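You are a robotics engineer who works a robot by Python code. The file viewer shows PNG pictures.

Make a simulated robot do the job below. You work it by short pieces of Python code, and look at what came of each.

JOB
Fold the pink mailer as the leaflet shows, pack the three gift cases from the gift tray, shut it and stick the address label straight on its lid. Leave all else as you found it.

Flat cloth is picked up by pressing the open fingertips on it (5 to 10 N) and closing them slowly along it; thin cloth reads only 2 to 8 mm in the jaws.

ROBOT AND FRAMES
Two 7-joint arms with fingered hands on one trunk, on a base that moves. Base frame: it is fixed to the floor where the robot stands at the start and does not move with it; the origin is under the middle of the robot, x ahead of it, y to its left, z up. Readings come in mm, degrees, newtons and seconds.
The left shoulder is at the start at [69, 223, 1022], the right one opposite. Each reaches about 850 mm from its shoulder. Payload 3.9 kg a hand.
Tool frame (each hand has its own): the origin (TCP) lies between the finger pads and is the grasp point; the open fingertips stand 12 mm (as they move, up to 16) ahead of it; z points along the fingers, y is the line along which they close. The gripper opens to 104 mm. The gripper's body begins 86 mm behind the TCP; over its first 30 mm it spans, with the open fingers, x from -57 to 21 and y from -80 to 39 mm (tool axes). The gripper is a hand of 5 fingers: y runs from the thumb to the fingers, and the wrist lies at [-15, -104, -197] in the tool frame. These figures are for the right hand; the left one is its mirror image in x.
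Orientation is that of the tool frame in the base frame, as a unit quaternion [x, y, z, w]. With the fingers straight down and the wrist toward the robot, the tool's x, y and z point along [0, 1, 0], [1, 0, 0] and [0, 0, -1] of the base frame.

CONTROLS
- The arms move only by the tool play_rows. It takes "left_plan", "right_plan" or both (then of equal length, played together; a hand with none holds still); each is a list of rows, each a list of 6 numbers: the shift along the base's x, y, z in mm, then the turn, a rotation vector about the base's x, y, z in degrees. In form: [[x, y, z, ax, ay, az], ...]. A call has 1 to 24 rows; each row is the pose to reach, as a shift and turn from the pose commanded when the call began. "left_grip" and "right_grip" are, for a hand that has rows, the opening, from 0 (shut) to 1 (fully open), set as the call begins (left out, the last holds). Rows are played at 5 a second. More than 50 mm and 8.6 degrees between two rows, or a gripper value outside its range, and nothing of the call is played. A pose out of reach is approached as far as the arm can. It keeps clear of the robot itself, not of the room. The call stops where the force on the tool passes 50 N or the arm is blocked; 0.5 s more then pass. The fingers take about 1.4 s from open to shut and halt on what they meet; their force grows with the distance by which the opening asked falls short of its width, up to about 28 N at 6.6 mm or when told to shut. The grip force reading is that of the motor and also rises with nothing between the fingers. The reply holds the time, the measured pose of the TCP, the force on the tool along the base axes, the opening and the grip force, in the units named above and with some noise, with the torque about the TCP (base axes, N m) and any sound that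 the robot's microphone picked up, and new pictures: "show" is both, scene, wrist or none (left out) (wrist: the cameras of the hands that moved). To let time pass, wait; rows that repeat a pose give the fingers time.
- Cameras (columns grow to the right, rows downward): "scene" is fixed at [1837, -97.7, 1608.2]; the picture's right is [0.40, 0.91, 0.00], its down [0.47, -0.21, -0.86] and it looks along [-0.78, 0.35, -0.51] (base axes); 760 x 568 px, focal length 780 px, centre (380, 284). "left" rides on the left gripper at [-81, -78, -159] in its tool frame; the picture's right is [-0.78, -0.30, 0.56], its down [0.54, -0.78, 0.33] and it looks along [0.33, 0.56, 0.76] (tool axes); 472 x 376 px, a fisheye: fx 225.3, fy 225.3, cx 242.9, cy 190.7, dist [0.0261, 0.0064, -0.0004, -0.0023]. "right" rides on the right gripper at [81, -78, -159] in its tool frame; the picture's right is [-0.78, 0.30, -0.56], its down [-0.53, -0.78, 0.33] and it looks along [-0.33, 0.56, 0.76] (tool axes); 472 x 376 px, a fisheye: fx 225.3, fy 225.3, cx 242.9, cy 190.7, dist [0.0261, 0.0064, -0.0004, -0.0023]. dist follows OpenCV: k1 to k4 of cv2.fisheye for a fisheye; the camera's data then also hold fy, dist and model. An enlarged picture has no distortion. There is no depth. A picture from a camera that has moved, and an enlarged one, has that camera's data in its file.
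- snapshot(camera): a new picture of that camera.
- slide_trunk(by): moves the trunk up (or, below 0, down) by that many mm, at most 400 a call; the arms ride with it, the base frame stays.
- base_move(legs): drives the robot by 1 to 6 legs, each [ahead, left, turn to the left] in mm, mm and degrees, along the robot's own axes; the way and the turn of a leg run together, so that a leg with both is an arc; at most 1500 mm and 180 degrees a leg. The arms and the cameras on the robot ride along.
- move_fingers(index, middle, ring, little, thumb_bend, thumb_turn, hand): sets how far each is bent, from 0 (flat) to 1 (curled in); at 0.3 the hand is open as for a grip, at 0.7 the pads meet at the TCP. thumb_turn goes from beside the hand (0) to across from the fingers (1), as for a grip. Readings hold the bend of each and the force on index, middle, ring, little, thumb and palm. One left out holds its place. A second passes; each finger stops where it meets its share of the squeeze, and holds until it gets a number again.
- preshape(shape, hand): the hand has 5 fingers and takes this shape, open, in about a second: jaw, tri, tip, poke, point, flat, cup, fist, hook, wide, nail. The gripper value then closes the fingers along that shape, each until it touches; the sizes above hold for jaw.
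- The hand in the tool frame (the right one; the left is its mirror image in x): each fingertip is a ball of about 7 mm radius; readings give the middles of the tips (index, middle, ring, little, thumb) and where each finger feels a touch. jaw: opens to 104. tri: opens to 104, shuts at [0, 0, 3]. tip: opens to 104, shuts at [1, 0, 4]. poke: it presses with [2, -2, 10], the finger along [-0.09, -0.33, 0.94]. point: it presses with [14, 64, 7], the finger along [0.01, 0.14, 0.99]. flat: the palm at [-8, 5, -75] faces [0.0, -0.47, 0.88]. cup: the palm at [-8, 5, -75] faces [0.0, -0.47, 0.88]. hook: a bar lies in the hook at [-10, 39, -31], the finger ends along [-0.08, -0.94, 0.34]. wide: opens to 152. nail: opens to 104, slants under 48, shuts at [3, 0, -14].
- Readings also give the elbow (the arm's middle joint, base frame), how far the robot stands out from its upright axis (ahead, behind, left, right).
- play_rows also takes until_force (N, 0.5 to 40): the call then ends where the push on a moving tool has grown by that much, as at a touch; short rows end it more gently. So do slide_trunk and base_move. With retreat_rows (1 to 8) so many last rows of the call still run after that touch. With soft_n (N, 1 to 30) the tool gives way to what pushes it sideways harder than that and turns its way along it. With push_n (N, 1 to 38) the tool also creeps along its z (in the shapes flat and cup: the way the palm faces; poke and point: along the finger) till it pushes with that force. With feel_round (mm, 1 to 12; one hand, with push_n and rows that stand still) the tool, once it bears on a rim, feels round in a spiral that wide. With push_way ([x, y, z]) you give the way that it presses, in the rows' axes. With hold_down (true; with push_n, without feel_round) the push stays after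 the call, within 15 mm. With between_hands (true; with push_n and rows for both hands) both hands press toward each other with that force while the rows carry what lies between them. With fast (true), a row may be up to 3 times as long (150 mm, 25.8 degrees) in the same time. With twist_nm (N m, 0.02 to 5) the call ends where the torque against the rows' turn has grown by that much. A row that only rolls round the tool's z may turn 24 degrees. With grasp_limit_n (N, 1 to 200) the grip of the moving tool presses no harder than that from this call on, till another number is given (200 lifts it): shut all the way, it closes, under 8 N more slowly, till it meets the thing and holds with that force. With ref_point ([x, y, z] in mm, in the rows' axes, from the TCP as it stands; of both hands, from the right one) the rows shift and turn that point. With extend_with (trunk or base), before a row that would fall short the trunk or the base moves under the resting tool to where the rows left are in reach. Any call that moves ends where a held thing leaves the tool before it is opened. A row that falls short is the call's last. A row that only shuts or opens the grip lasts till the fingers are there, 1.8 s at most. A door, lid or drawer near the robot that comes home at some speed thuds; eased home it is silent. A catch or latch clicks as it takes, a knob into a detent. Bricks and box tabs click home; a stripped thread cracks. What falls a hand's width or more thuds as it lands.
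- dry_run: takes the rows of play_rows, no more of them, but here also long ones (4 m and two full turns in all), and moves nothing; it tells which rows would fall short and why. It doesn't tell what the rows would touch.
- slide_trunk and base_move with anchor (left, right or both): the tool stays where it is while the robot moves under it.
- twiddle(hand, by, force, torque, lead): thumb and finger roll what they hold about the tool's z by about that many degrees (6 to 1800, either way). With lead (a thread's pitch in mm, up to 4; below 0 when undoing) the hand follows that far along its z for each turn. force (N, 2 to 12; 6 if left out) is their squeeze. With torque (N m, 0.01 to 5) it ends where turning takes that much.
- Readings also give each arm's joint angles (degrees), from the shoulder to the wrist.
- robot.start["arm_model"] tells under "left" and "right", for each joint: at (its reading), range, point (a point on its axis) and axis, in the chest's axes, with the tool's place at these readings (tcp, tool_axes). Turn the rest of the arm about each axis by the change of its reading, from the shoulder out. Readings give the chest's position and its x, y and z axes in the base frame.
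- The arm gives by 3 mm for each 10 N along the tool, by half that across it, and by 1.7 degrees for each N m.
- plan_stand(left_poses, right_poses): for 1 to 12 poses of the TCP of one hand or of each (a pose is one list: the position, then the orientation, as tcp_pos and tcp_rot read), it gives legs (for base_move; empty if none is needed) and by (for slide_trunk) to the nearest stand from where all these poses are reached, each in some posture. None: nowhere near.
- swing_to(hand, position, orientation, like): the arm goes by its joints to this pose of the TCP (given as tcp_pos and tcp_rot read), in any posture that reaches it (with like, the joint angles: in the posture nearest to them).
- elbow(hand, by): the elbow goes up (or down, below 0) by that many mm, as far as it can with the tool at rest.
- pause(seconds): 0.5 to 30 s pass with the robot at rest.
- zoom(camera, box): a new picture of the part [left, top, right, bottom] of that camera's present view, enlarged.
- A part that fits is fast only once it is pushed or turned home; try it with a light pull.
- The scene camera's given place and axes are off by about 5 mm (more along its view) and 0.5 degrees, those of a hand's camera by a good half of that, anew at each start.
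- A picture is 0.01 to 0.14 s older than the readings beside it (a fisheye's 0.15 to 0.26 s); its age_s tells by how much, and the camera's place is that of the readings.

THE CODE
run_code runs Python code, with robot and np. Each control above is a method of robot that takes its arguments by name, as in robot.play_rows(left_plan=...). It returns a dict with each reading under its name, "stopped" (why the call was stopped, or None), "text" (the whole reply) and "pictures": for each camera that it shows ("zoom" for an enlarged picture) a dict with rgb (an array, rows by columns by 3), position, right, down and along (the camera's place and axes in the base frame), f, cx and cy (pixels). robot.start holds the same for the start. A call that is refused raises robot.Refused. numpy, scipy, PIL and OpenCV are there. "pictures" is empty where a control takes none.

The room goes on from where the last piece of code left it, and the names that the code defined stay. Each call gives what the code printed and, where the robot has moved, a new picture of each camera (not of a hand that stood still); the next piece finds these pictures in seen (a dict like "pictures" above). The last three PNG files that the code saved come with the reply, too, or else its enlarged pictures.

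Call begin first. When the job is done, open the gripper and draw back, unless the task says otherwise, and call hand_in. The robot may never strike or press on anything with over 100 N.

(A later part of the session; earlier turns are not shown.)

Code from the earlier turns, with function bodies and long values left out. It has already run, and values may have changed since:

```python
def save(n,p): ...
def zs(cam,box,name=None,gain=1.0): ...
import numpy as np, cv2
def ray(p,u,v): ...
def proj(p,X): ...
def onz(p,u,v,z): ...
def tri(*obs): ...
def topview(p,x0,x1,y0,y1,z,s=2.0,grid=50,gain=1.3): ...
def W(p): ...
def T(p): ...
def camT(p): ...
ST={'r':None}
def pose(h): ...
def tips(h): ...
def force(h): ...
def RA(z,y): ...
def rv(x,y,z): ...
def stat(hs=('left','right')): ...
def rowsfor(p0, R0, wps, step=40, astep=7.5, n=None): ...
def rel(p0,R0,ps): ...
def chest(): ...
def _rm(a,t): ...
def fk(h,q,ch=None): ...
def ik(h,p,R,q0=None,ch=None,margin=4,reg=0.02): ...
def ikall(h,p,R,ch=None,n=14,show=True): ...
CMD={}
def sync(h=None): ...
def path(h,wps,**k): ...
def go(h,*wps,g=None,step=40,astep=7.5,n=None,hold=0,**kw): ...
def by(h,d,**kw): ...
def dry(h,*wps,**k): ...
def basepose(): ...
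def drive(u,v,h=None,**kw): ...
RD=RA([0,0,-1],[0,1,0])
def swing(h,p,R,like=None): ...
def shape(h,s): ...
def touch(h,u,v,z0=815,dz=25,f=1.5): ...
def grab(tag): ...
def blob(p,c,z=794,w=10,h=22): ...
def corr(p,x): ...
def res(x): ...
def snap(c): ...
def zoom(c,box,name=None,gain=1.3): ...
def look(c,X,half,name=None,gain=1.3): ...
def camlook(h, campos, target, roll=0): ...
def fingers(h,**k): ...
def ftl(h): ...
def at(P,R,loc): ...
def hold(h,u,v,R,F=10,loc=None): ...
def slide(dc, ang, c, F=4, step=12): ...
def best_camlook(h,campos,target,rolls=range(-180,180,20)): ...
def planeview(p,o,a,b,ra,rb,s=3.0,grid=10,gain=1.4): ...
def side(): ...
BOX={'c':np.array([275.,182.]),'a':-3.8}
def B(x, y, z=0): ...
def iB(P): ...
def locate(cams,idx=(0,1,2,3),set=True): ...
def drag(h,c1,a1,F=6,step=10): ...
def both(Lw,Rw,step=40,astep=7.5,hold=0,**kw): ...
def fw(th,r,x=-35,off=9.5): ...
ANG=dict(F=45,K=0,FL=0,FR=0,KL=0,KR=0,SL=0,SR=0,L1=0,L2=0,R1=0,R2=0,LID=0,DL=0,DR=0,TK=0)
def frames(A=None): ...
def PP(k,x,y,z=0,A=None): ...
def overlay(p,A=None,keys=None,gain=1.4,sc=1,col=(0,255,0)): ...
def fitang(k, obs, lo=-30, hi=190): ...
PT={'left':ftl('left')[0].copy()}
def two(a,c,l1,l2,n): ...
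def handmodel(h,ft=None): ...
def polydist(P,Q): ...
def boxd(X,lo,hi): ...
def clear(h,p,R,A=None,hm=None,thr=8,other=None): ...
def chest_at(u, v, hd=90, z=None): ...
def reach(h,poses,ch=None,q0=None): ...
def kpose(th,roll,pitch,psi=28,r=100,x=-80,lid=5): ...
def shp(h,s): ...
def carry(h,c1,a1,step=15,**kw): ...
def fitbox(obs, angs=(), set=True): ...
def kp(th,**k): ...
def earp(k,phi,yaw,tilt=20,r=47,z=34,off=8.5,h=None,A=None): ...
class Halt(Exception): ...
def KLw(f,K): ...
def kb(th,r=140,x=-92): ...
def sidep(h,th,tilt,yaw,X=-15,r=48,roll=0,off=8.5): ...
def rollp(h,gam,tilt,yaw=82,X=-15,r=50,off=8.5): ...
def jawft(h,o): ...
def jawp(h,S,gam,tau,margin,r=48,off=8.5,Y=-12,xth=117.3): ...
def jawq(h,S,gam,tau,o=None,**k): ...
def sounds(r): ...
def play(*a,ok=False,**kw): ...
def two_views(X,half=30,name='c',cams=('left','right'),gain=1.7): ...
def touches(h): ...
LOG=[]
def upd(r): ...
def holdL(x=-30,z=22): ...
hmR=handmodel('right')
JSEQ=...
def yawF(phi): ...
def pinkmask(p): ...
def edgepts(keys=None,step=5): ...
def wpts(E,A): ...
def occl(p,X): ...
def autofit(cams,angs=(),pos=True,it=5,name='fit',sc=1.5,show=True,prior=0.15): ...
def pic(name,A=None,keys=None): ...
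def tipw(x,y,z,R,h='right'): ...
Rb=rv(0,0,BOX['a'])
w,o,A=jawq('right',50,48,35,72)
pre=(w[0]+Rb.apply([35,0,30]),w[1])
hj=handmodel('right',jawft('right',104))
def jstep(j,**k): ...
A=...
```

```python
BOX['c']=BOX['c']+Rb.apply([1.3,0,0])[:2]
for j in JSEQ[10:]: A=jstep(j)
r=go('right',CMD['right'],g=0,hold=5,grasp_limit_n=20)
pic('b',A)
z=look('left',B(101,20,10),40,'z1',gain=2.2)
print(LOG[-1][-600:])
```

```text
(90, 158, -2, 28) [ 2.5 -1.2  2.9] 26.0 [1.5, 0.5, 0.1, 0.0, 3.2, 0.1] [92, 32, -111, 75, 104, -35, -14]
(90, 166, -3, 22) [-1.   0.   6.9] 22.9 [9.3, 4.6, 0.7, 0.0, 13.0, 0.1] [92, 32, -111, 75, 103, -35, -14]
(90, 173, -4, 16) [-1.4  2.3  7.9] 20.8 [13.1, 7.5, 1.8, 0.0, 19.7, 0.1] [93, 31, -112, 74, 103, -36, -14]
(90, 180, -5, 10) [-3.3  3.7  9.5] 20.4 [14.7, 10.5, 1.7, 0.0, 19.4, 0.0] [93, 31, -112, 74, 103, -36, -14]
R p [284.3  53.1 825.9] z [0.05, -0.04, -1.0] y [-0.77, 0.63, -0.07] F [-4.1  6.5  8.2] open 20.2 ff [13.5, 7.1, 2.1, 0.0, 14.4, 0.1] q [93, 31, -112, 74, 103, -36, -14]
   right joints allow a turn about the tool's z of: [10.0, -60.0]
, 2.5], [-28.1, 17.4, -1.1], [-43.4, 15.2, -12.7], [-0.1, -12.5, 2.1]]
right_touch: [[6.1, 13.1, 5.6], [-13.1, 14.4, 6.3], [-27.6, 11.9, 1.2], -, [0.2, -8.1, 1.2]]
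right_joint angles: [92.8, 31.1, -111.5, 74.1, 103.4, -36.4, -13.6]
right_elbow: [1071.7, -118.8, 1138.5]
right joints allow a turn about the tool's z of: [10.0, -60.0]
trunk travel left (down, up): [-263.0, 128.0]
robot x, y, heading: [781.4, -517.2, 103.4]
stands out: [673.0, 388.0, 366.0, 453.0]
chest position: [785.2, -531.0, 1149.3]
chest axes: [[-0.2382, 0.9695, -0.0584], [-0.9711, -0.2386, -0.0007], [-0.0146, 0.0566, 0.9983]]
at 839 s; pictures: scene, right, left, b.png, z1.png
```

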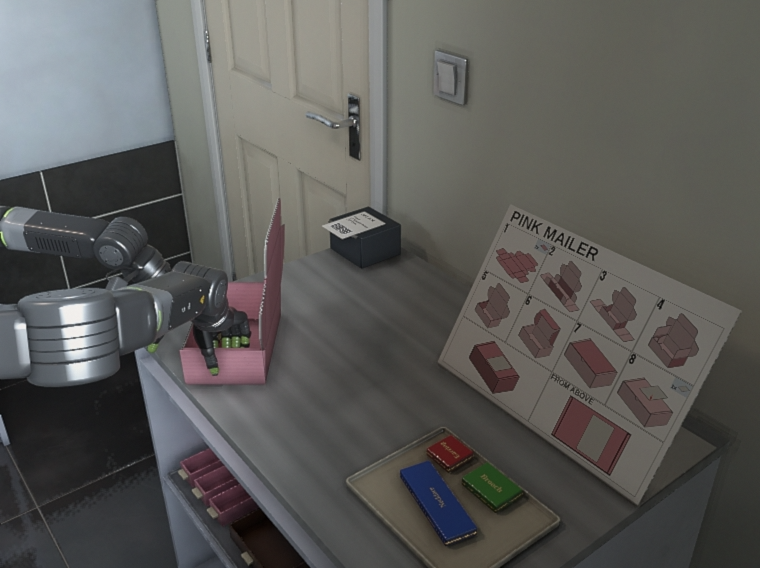

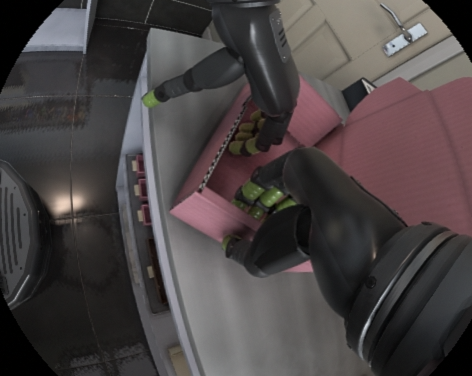

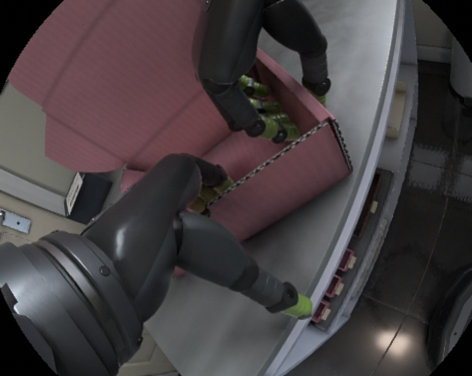

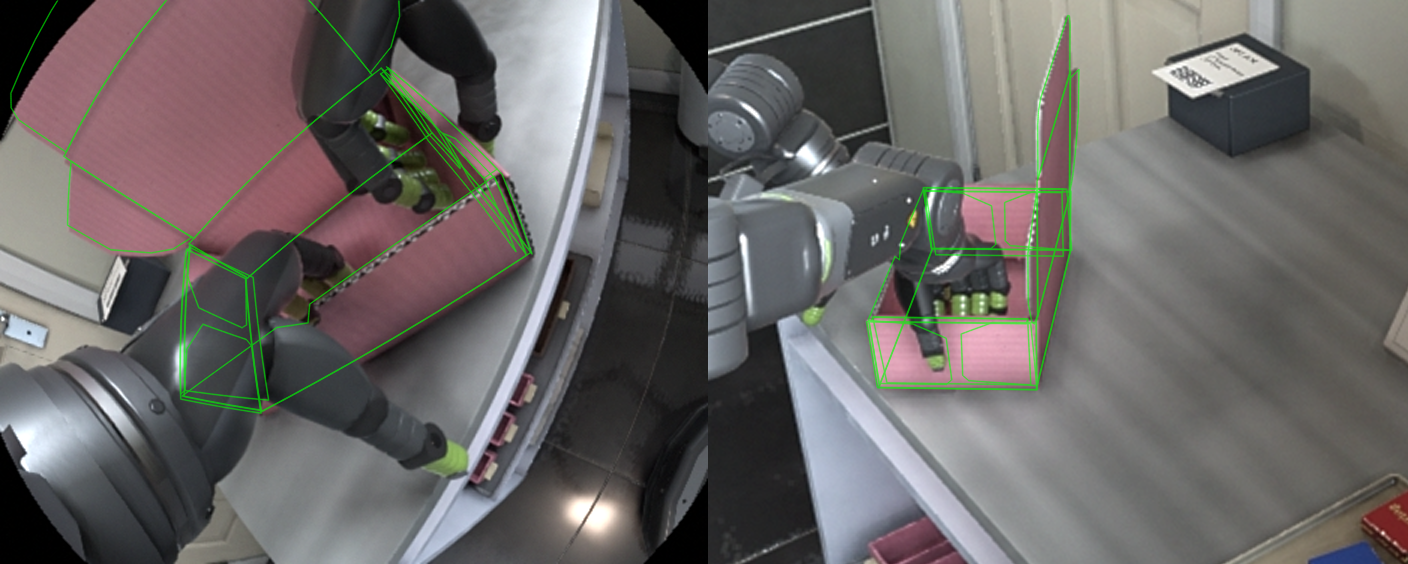

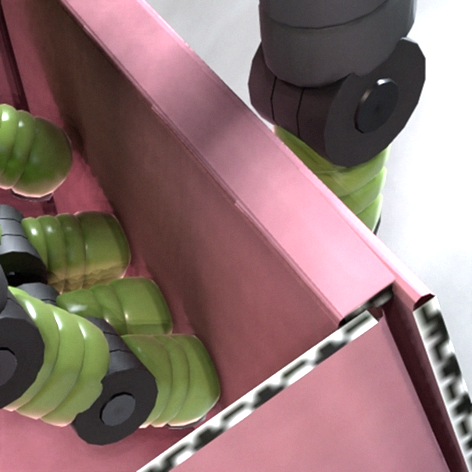

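```python
p,R=CMD['right']
for dz in(1.5,3,4.5):
    r=go('right',(p+[0,0,dz],R),hold=3,grasp_limit_n=22,quiet=True); print(dz,np.round(force('right'),1),r['right_opening'],r['right_finger forces'])
    if r['right_opening']<12: break
pic('b',A)
z=look('left',B(101,0,30),55,'z1',gain=2.2)
```

```text
1.5 [-3.2  1.5  8.5] 20.1 [11.9, 6.7, 2.1, 0.0, 15.8, 0.1]
3 [-2.   1.4  7.7] 19.2 [11.4, 5.5, 1.8, 0.0, 16.1, 0.1]
4.5 [-1.6 -0.3  3.8] 18.7 [10.5, 5.0, 1.3, 0.0, 14.8, 0.0]
at 844 s; pictures: scene, right, b.png, z1.png
```

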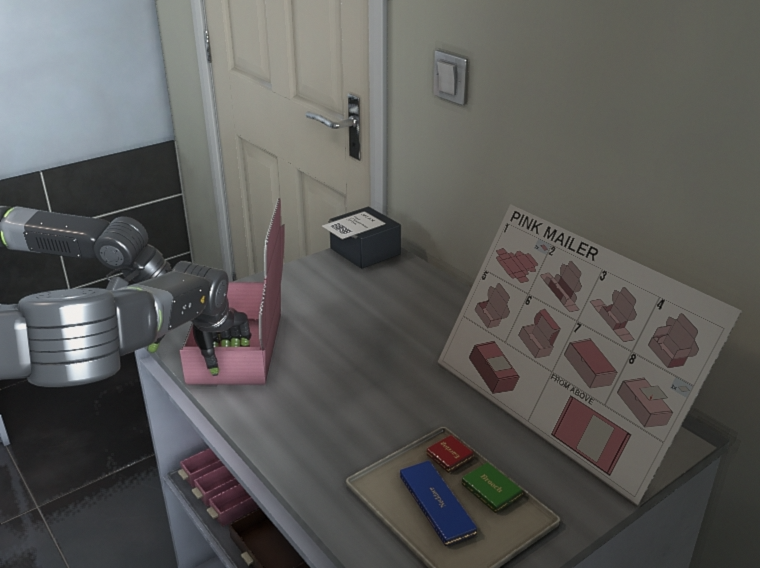

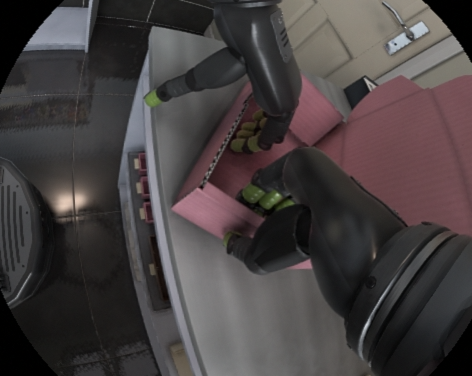

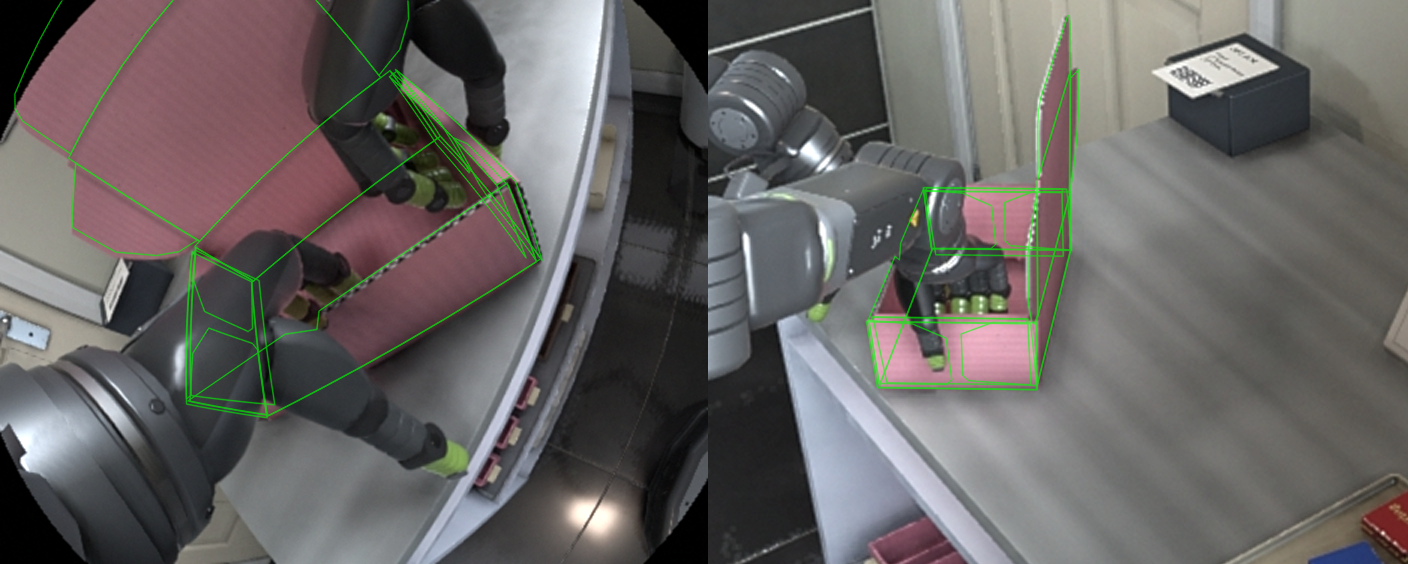

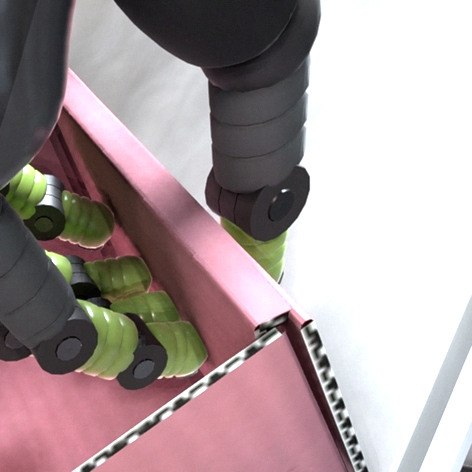

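```python
p,R=CMD['right']; thl=np.array([0,-9,2.]); Pth=p+R.apply(thl)
for dt in(3,6,9,12):
    R2=R*rv(-dt,0,0) if (R*rv(-dt,0,0)).apply([0,1,0])[2]>R.apply([0,1,0])[2] else R*rv(dt,0,0)
    r=go('right',at(Pth,R2,thl),hold=3,quiet=True); print(dt,np.round(force('right'),1),r['right_opening'],r['right_finger forces'])
    if r['right_opening']<11: break
pic('b',A)
z=look('left',B(101,0,30),55,'z1',gain=2.0)
```

```text
3 [-0.4 -2.6  4.4] 10.8 [9.6, 5.5, 0.8, 0.7, 18.2, 0.0]
at 845 s; pictures: scene, right, b.png, z1.png
```

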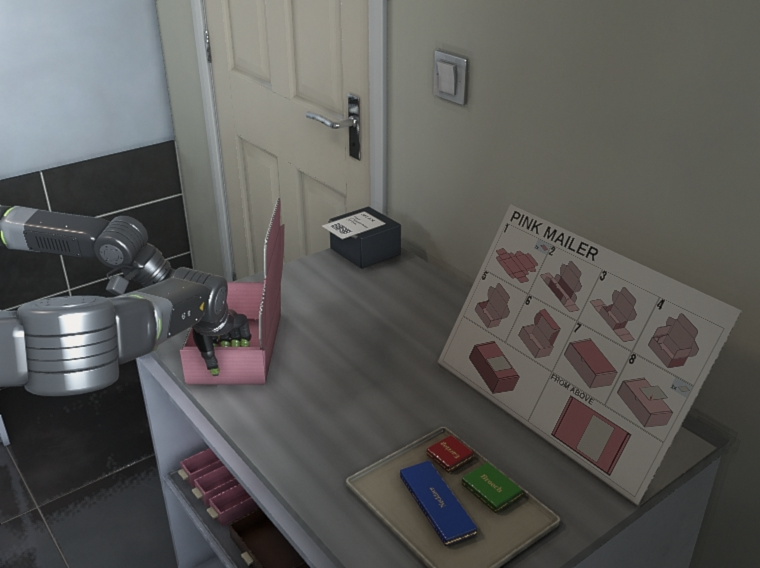

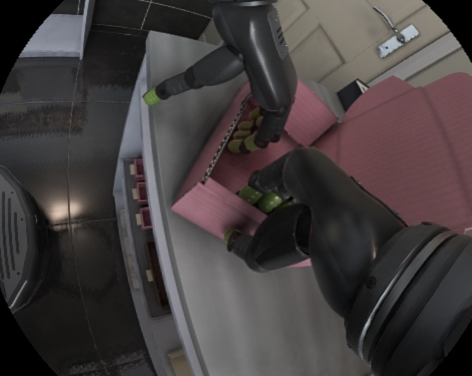

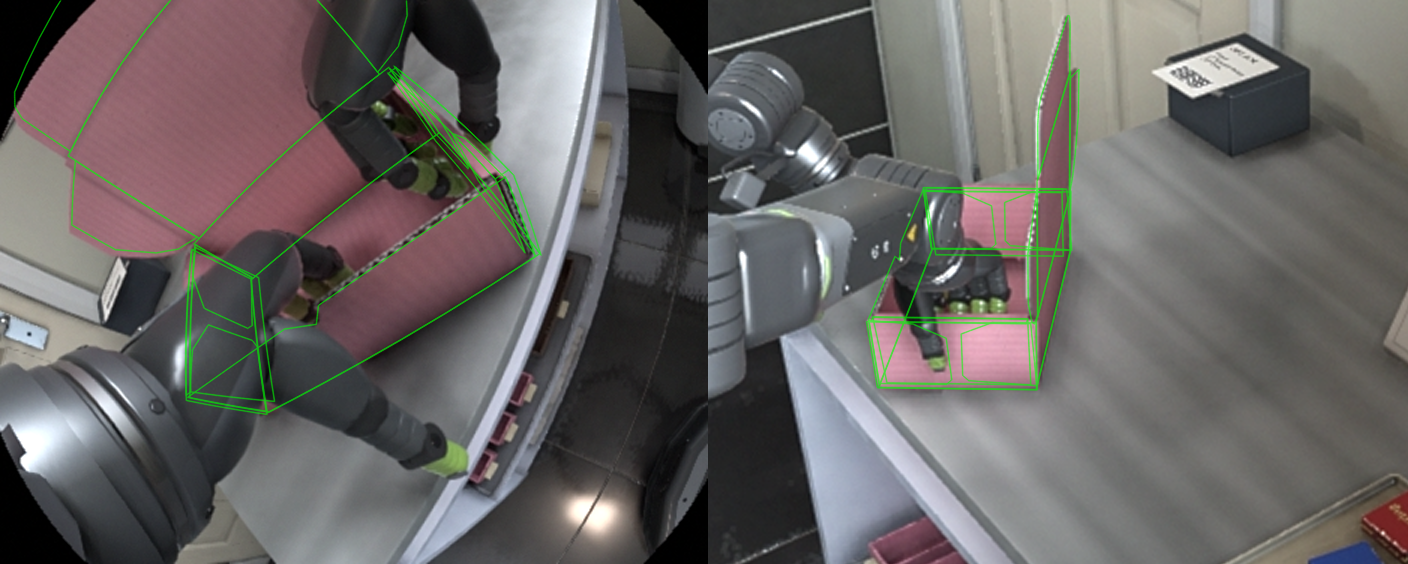

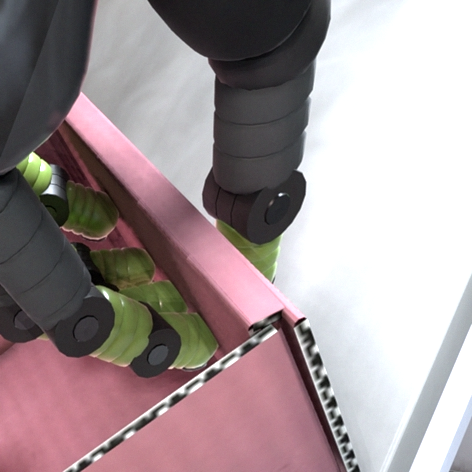

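```python
r=go('right',CMD['right'],hold=4,quiet=True); print(np.round(force('right'),1),r['right_opening'],r['right_finger forces'],ftl('right').tolist())
p,R=CMD['right']; Pth=p+R.apply(thl); print('tau',np.degrees(np.arcsin(R.apply([0,1,0])[2])), iB(Pth))
sg=1 if (R*rv(5,0,0)).apply([0,1,0])[2]<R.apply([0,1,0])[2] else -1
for dt,dz in((3,-1),(6,-2),(9,-3),(12,-3)):
    r=go('right',at(Pth+[0,0,dz],R*rv(sg*dt,0,0),thl),hold=2,quiet=True); print(dt,np.round(force('right'),1),r['right_opening'],r['right_finger forces'],np.round(tips('right')[[0,4],2],1))
z=look('left',B(101,0,30),55,'z1',gain=2.0)
```

```text
[-3.1 -1.8  3.4] 10.2 [10.4, 5.7, 1.4, 1.0, 17.2, 0.0] [[5.3, 11.2, 3.6], [-11.4, 10.7, 2.5], [-28.4, 12.4, -0.9], [-43.0, 10.4, -13.4], [-0.5, -8.7, 2.0]]
tau -2.000000000000001 [113.3 -12.   29.5]
3 [-2.4 -2.3  5.7] 9.5 [9.7, 5.9, 1.8, 0.1, 16.8, 0.0] [821.5 824.4]
6 [-2.2 -3.5  9.6] 9.3 [10.2, 5.3, 1.5, 0.1, 17.7, 0.1] [819.5 823.6]
9 [-1.8 -0.1 10.8] 9.6 [11.3, 5.7, 1.9, 0.0, 18.4, 0.1] [818.6 823.7]
12 [-0.7 -0.6 11.6] 9.5 [11.0, 5.1, 1.3, 0.1, 18.0, 0.1] [819.8 824.7]
at 851 s; pictures: scene, right, left, z1.png
```

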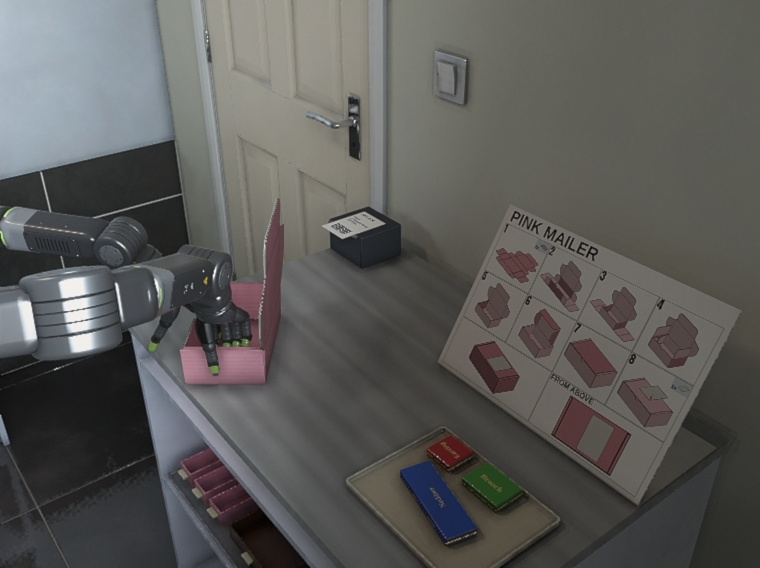

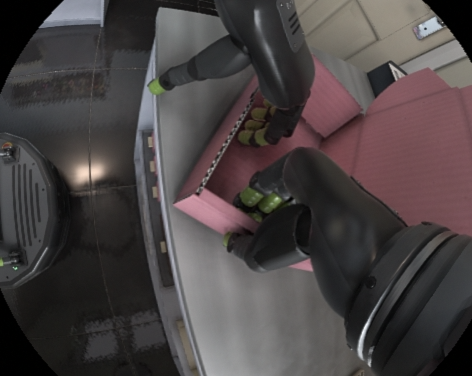

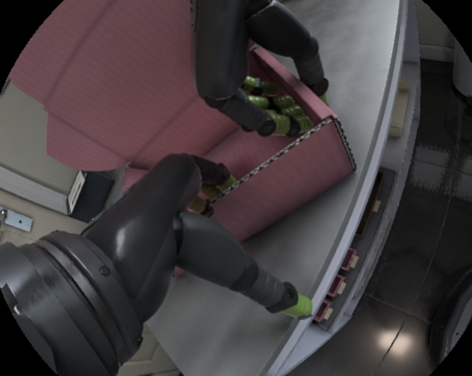

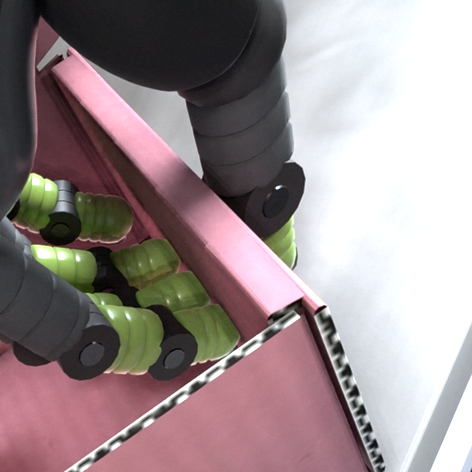

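```python
for o in(14,20,28,36):
    r=go('right',CMD['right'],g=o/104,hold=3,quiet=True); print(o,np.round(force('right'),1),r['right_opening'],r['right_finger forces'])
    if o>=20 and max(r['right_finger forces'][:3])>0.5: break
z=look('left',B(101,0,30),55,'z1',gain=2.0)
```

```text
!!!! heard: click, click
14 [ 0.1  0.1 -0.2] 15.1 [0.1, 0.0, 0.1, 0.1, 0.0, 0.1]
20 [-0.2 -0.3 -0.1] 20.3 [0.0, 0.1, 0.1, 0.0, 0.0, 0.0]
28 [ 0.3 -0.3 -0.2] 27.9 [0.0, 0.0, 0.0, 0.1, 0.0, 0.0]
36 [-0.2  0.6 -1. ] 35.4 [0.0, 0.0, 0.1, 0.0, 0.0, 0.1]
at 860 s; pictures: scene, right, z1.png
```

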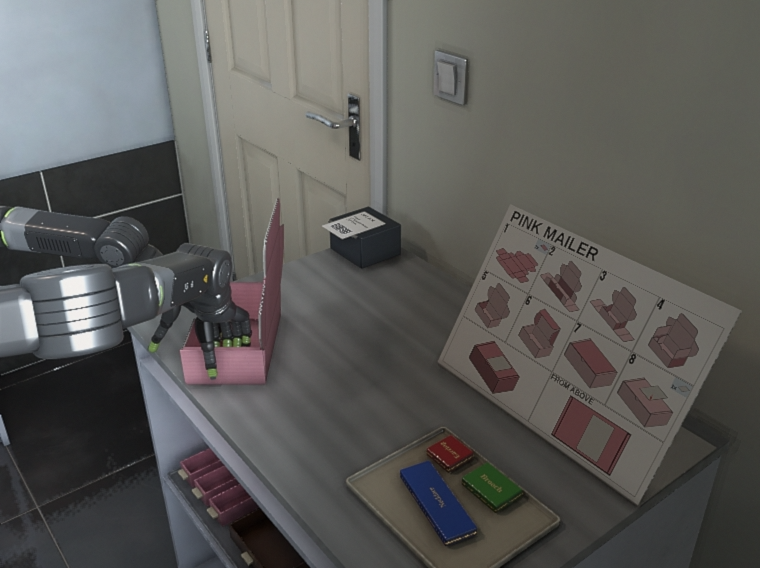

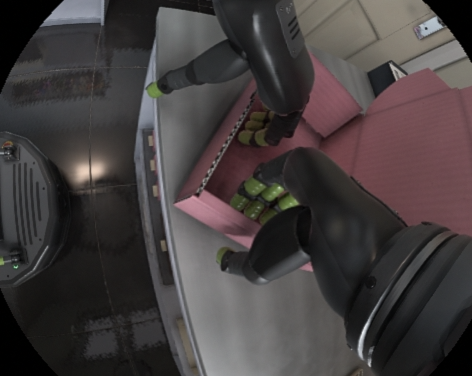

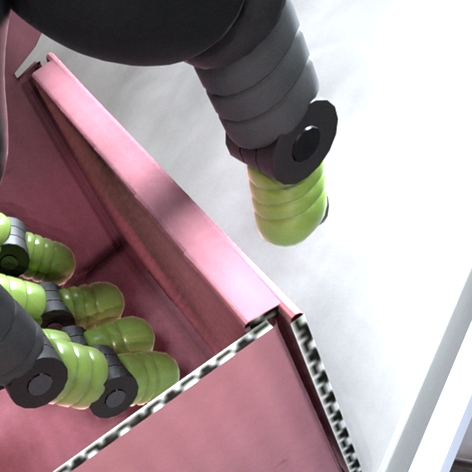

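```python
ANG.update(SR=90,R1=88,R2=91)
p,R=CMD['right']
R5=rv(0,0,BOX['a']+90)*rv(5,0,0)*RD
go('right',(p+[0,0,30],R),(B(106,-18,95),R5),(B(190,-25,125),rv(0,0,BOX['a']+85)*rv(22,0,0)*RD),step=20,grasp_limit_n=200)
shape('right','point'); sync('right'); print(ftl('right'))
autofit([snap('left'),snap('right'),snap('scene')],angs=('K','LID','DR','DL'),it=4,sc=1.3)
def dustp(h,phi,yaw,tilt=25,X=45,r=42,off=8.5,lid=None):
    k,s=('DL',1) if h=='left' else ('DR',-1)
    A={**ANG,k:phi}; 
    if lid is not None: A['LID']=lid
    return at(PP(k,s*X,r,-off,A),rv(0,0,BOX['a']-s*yaw)*rv(tilt,0,0)*RD,PT[h]),A
oth=(handmodel('left'),*pose('left'))
DS=[(-22,90,0),(-10,90,0),(0,90,0),(15,88,2),(30,87,3),(45,86,3),(60,85,3),(75,84,3),(90,82,2),(105,80,2),(118,78,1),(131,76,0)]
for f,y,l in DS:
    w,A=dustp('right',f,y,35,lid=ANG['LID']+l); print(f,clear('right',*w,A=A,hm=hmR,other=oth))
```

```text
R p [344.2 -15.1 918.6] z [-0.27, 0.26, -0.93] y [-0.66, 0.65, 0.37] F [ 0.7 -0.3  0.6] open 35.3 ff [0.0, 0.1, 0.1, 0.1, 0.1, 0.0] q [99, 63, -113, 108, 86, -14, 1]
   right joints allow a turn about the tool's z of: [0.0, 0.0]
[[ 13.5  63.8  -0.9]
 [-10.1  -6.3 -55.5]
 [-24.7 -10.9 -58.1]
 [-37.1 -11.2 -61.1]
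 [ 19.5  32.7 -26.7]]
box [216.1 124. ] -38.2 {'K': 84.6, 'LID': 1.3, 'DR': 14.4, 'DL': 1.1} n [193, 249, 317] med 2.03
-22 {'DR:idx': -6, 'DR:idxD': -2}
-10 {'DR:idx': -3, 'DR:idxD': 0}
0 {'DR:idx': 0, 'DR:idxD': 1}
15 {'DR:idx': 2, 'DR:idxD': 1}
30 {'DR:idx': 4, 'DR:idxD': 1}
45 {'DR:idx': 5, 'DR:idxD': 1}
60 {'DR:idx': 6, 'DR:idxD': 1}
75 {'DR:idx': 6, 'DR:idxD': 1}
90 {'DR:idx': 6, 'DR:idxD': 1}
105 {'DR:idx': 6, 'DR:idxD': 1}
118 {'DR:idx': 6, 'DR:idxD': 1}
131 {'DR:idx': 5, 'DR:idxD': 0}
at 864 s; pictures: scene, right, left, fit.png
```

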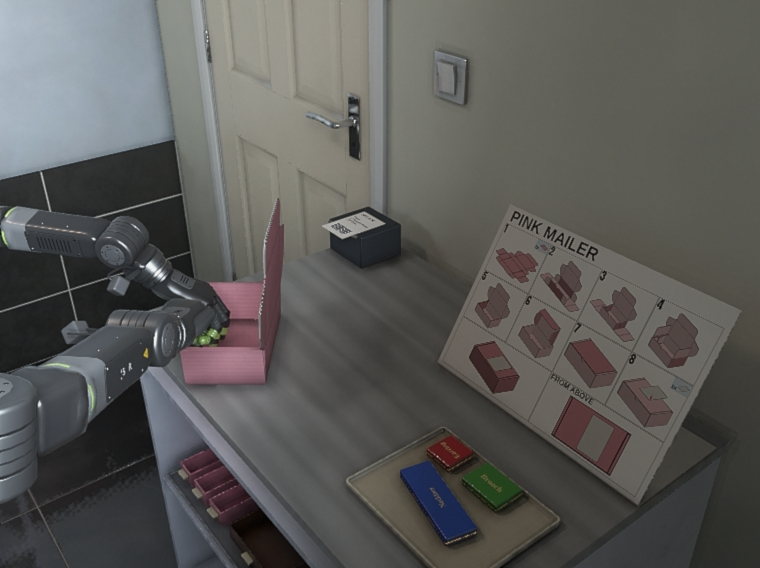

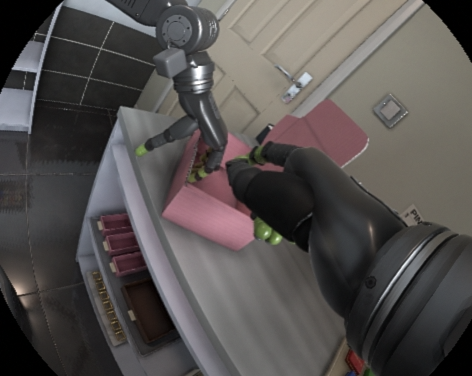

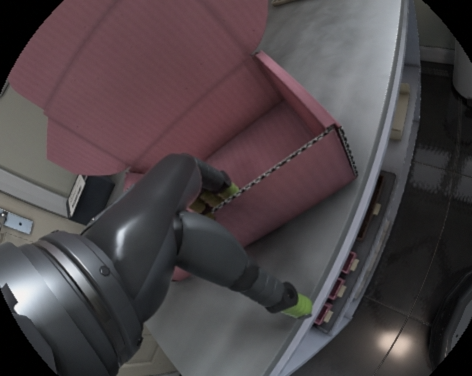

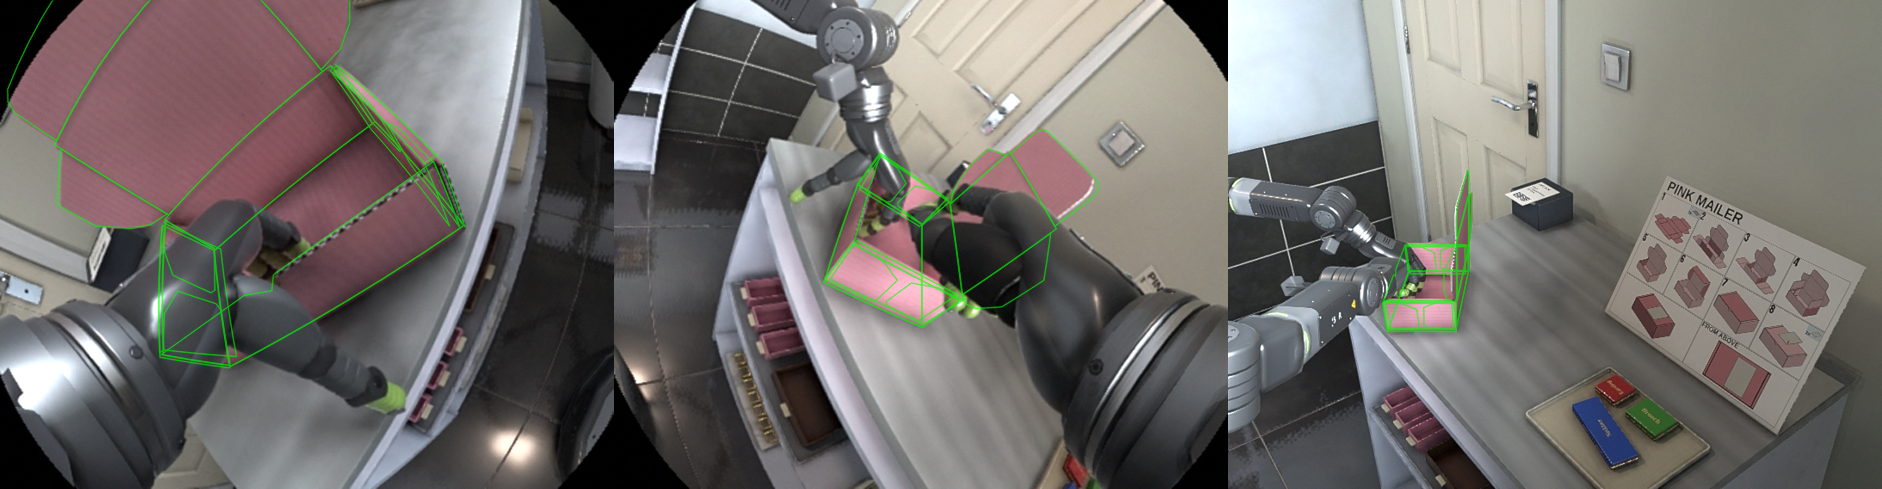

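```python
ANG['DR']=-2
upd(robot.pause(seconds=0.6)); print(ftl('right'),ST['r']['right_bend'],ST['r']['right_finger forces'])
save('a',np.hstack([overlay(snap('right'),sc=1.5),overlay(snap('scene'),sc=2)[380:944,200:900]]))
```

```text
[[ 13.6  63.6   0.2]
 [-10.   -7.4 -57.4]
 [-25.5  -9.4 -62.9]
 [-36.7  -9.8 -66.8]
 [ 18.1  31.2 -27.4]] [0.29, 1.0, 1.0, 1.0, 0.99, 0.87] [0.0, 0.0, 0.1, 0.1, 0.0, 0.0]
at 865 s; pictures: scene, left, a.png
```

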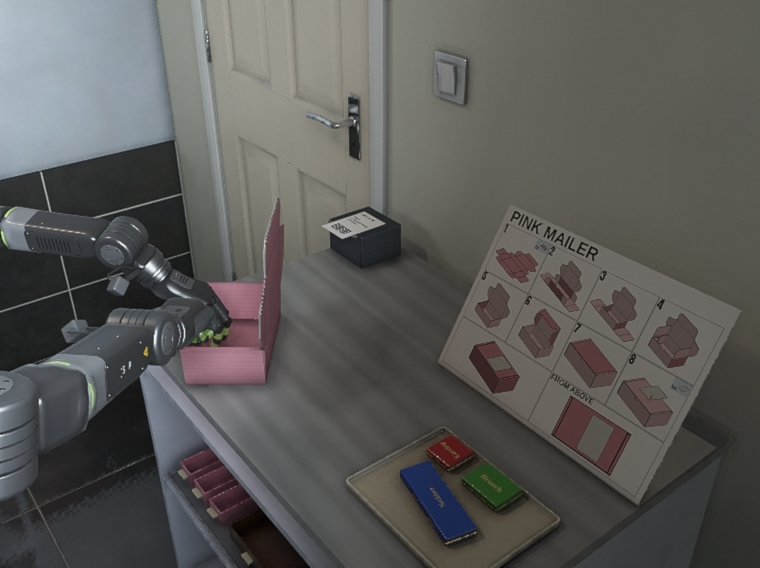

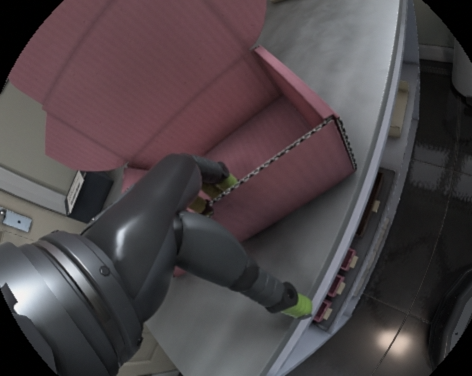

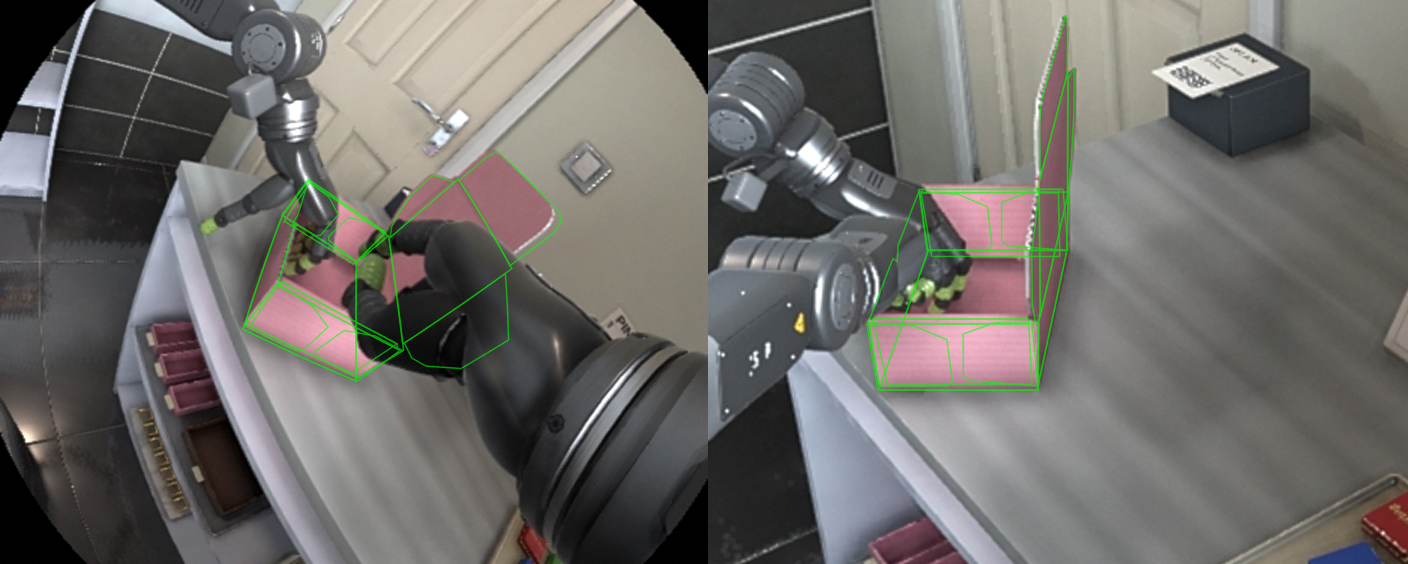

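```python
BOX['c']=np.array([215.6,125.6]);BOX['a']=-39.2; ANG['K']=85.5; ANG['LID']=0
Rd=rv(0,0,BOX['a']+90)*rv(35,0,0)*RD
w0,_=dustp('right',-25,92,38)
Wd=[tipw(185,20,118,Rd),tipw(188,104,116,w0[1]),w0]
for w in path('right',Wd,step=15): 
    c=clear('right',*w,hm=hmR,other=oth)
    if c: print(iB(w[0]+w[1].apply(PT['right'])).round(),c)
go('right',*Wd,step=25)
def dseq(h,L,tilt=35,K=None):
    out=[]
    for f,y,k,l in L:
        ANG['K']=k; out.append(dustp(h,f,y,tilt,lid=l)[0])
    return out
go('right',*dseq('right',[(-10,90,85.5,0),(0,90,87,1),(12,89,89,3),(25,88,90,4),(40,87,90.5,4),(55,85,90.5,4)]),step=10)
pic('a',{'DR':55,'LID':4})
```

```text
R p [426.9 103.5 865.7] z [-0.49, 0.38, -0.79] y [-0.63, 0.47, 0.62] F [-0.3  0.3 -0.1] open 0.0 ff [0.0, 0.1, 0.0, 0.0, 0.1, 0.0] q [53, 44, -48, 57, 136, -49, -85]
   right joints allow a turn about the tool's z of: [40.0, -30.0]
R p [381.7  46.3 868.1] z [-0.42, 0.4, -0.82] y [-0.58, 0.57, 0.58] F [ 1.9  0.1 -0.4] open 0.0 ff [2.3, 0.0, 0.1, 0.0, 0.0, 0.0] q [49, 56, -58, 88, 127, -21, -64]
   right joints allow a turn about the tool's z of: [10.0, -140.0]
at 871 s; pictures: scene, right, left, a.png
```

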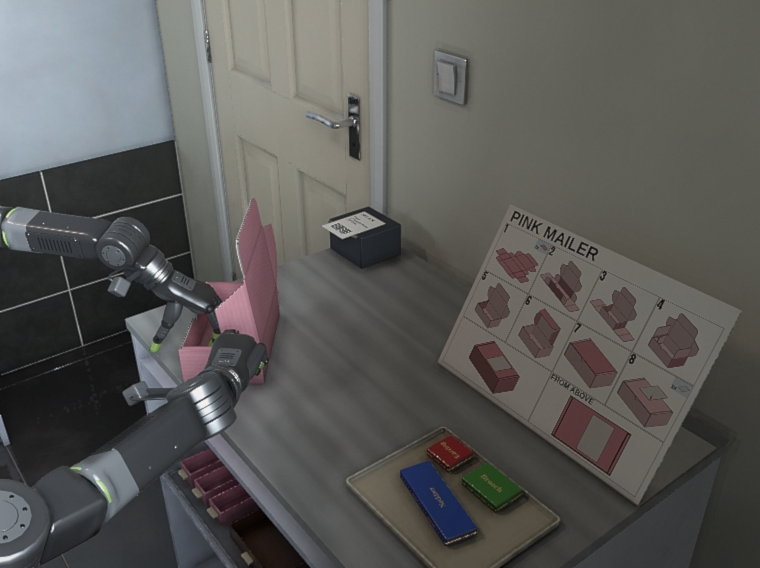

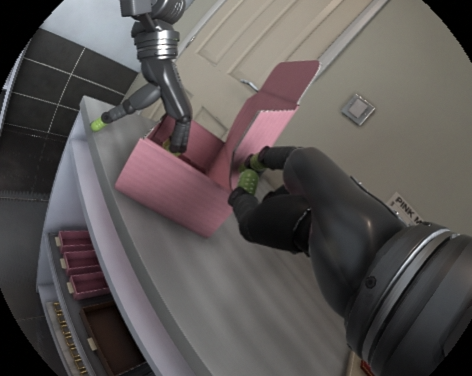

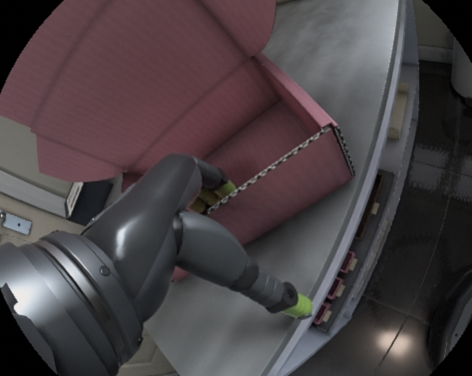

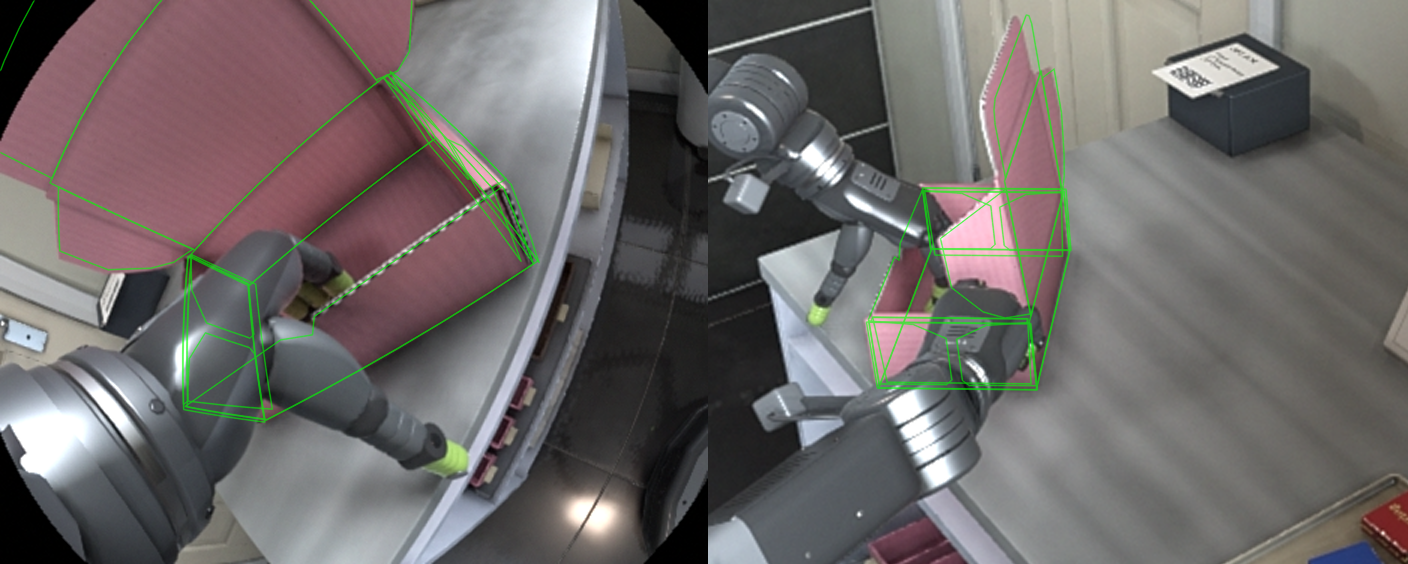

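```python
go('right',*dseq('right',[(68,84,90.5,5),(80,83,90.5,5),(92,82,90.5,5),(104,80,90.5,4),(116,78,90,3),(127,76,90,2)]),step=10,hold=2)
pic('a',{'DR':127,'LID':2})
go('right',*dseq('right',[(112,78,90,3),(95,80,90,3),(78,80,90,3)]),step=12)
go('right',tipw(175,0,115,rv(0,0,BOX['a']+75)*rv(30,0,0)*RD),step=20)
ANG.update(DR=90,LID=3)
autofit([snap('left'),snap('right'),snap('scene')],angs=('K','LID','DR'),it=4,sc=1.3,pos=False)
```

```text
R p [334.   63.7 870.2] z [-0.35, 0.46, -0.82] y [-0.49, 0.65, 0.58] F [-0.1 -1.5 -0.5] open 95.6 ff [1.8, 0.1, 0.1, 0.0, 0.0, 0.0] q [83, 53, -107, 94, 122, 9, -38]
   right joints allow a turn about the tool's z of: [30.0, 0.0]
R p [365.3  43.2 868.4] z [-0.37, 0.43, -0.82] y [-0.54, 0.62, 0.57] F [ 0.4 -0.1  0.6] open 95.6 ff [0.0, 0.0, 0.1, 0.0, 0.1, 0.0] q [54, 58, -68, 94, 111, -10, -44]
   right joints allow a turn about the tool's z of: [0.0, -160.0]
R p [394.6 -24.6 877.9] z [-0.29, 0.41, -0.86] y [-0.51, 0.7, 0.5] F [ 0.2 -0.  -0.2] open 95.6 ff [0.1, 0.0, 0.0, 0.0, 0.0, 0.0] q [101, 68, -129, 110, 127, 11, -42]
   right joints allow a turn about the tool's z of: [30.0, 0.0]
box [215.6 125.6] -39.2 {'K': 96.4, 'LID': -8.9, 'DR': 90.5} n [187, 318, 279] med 3.04
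at 878 s; pictures: scene, right, left, a.png, fit.png
```

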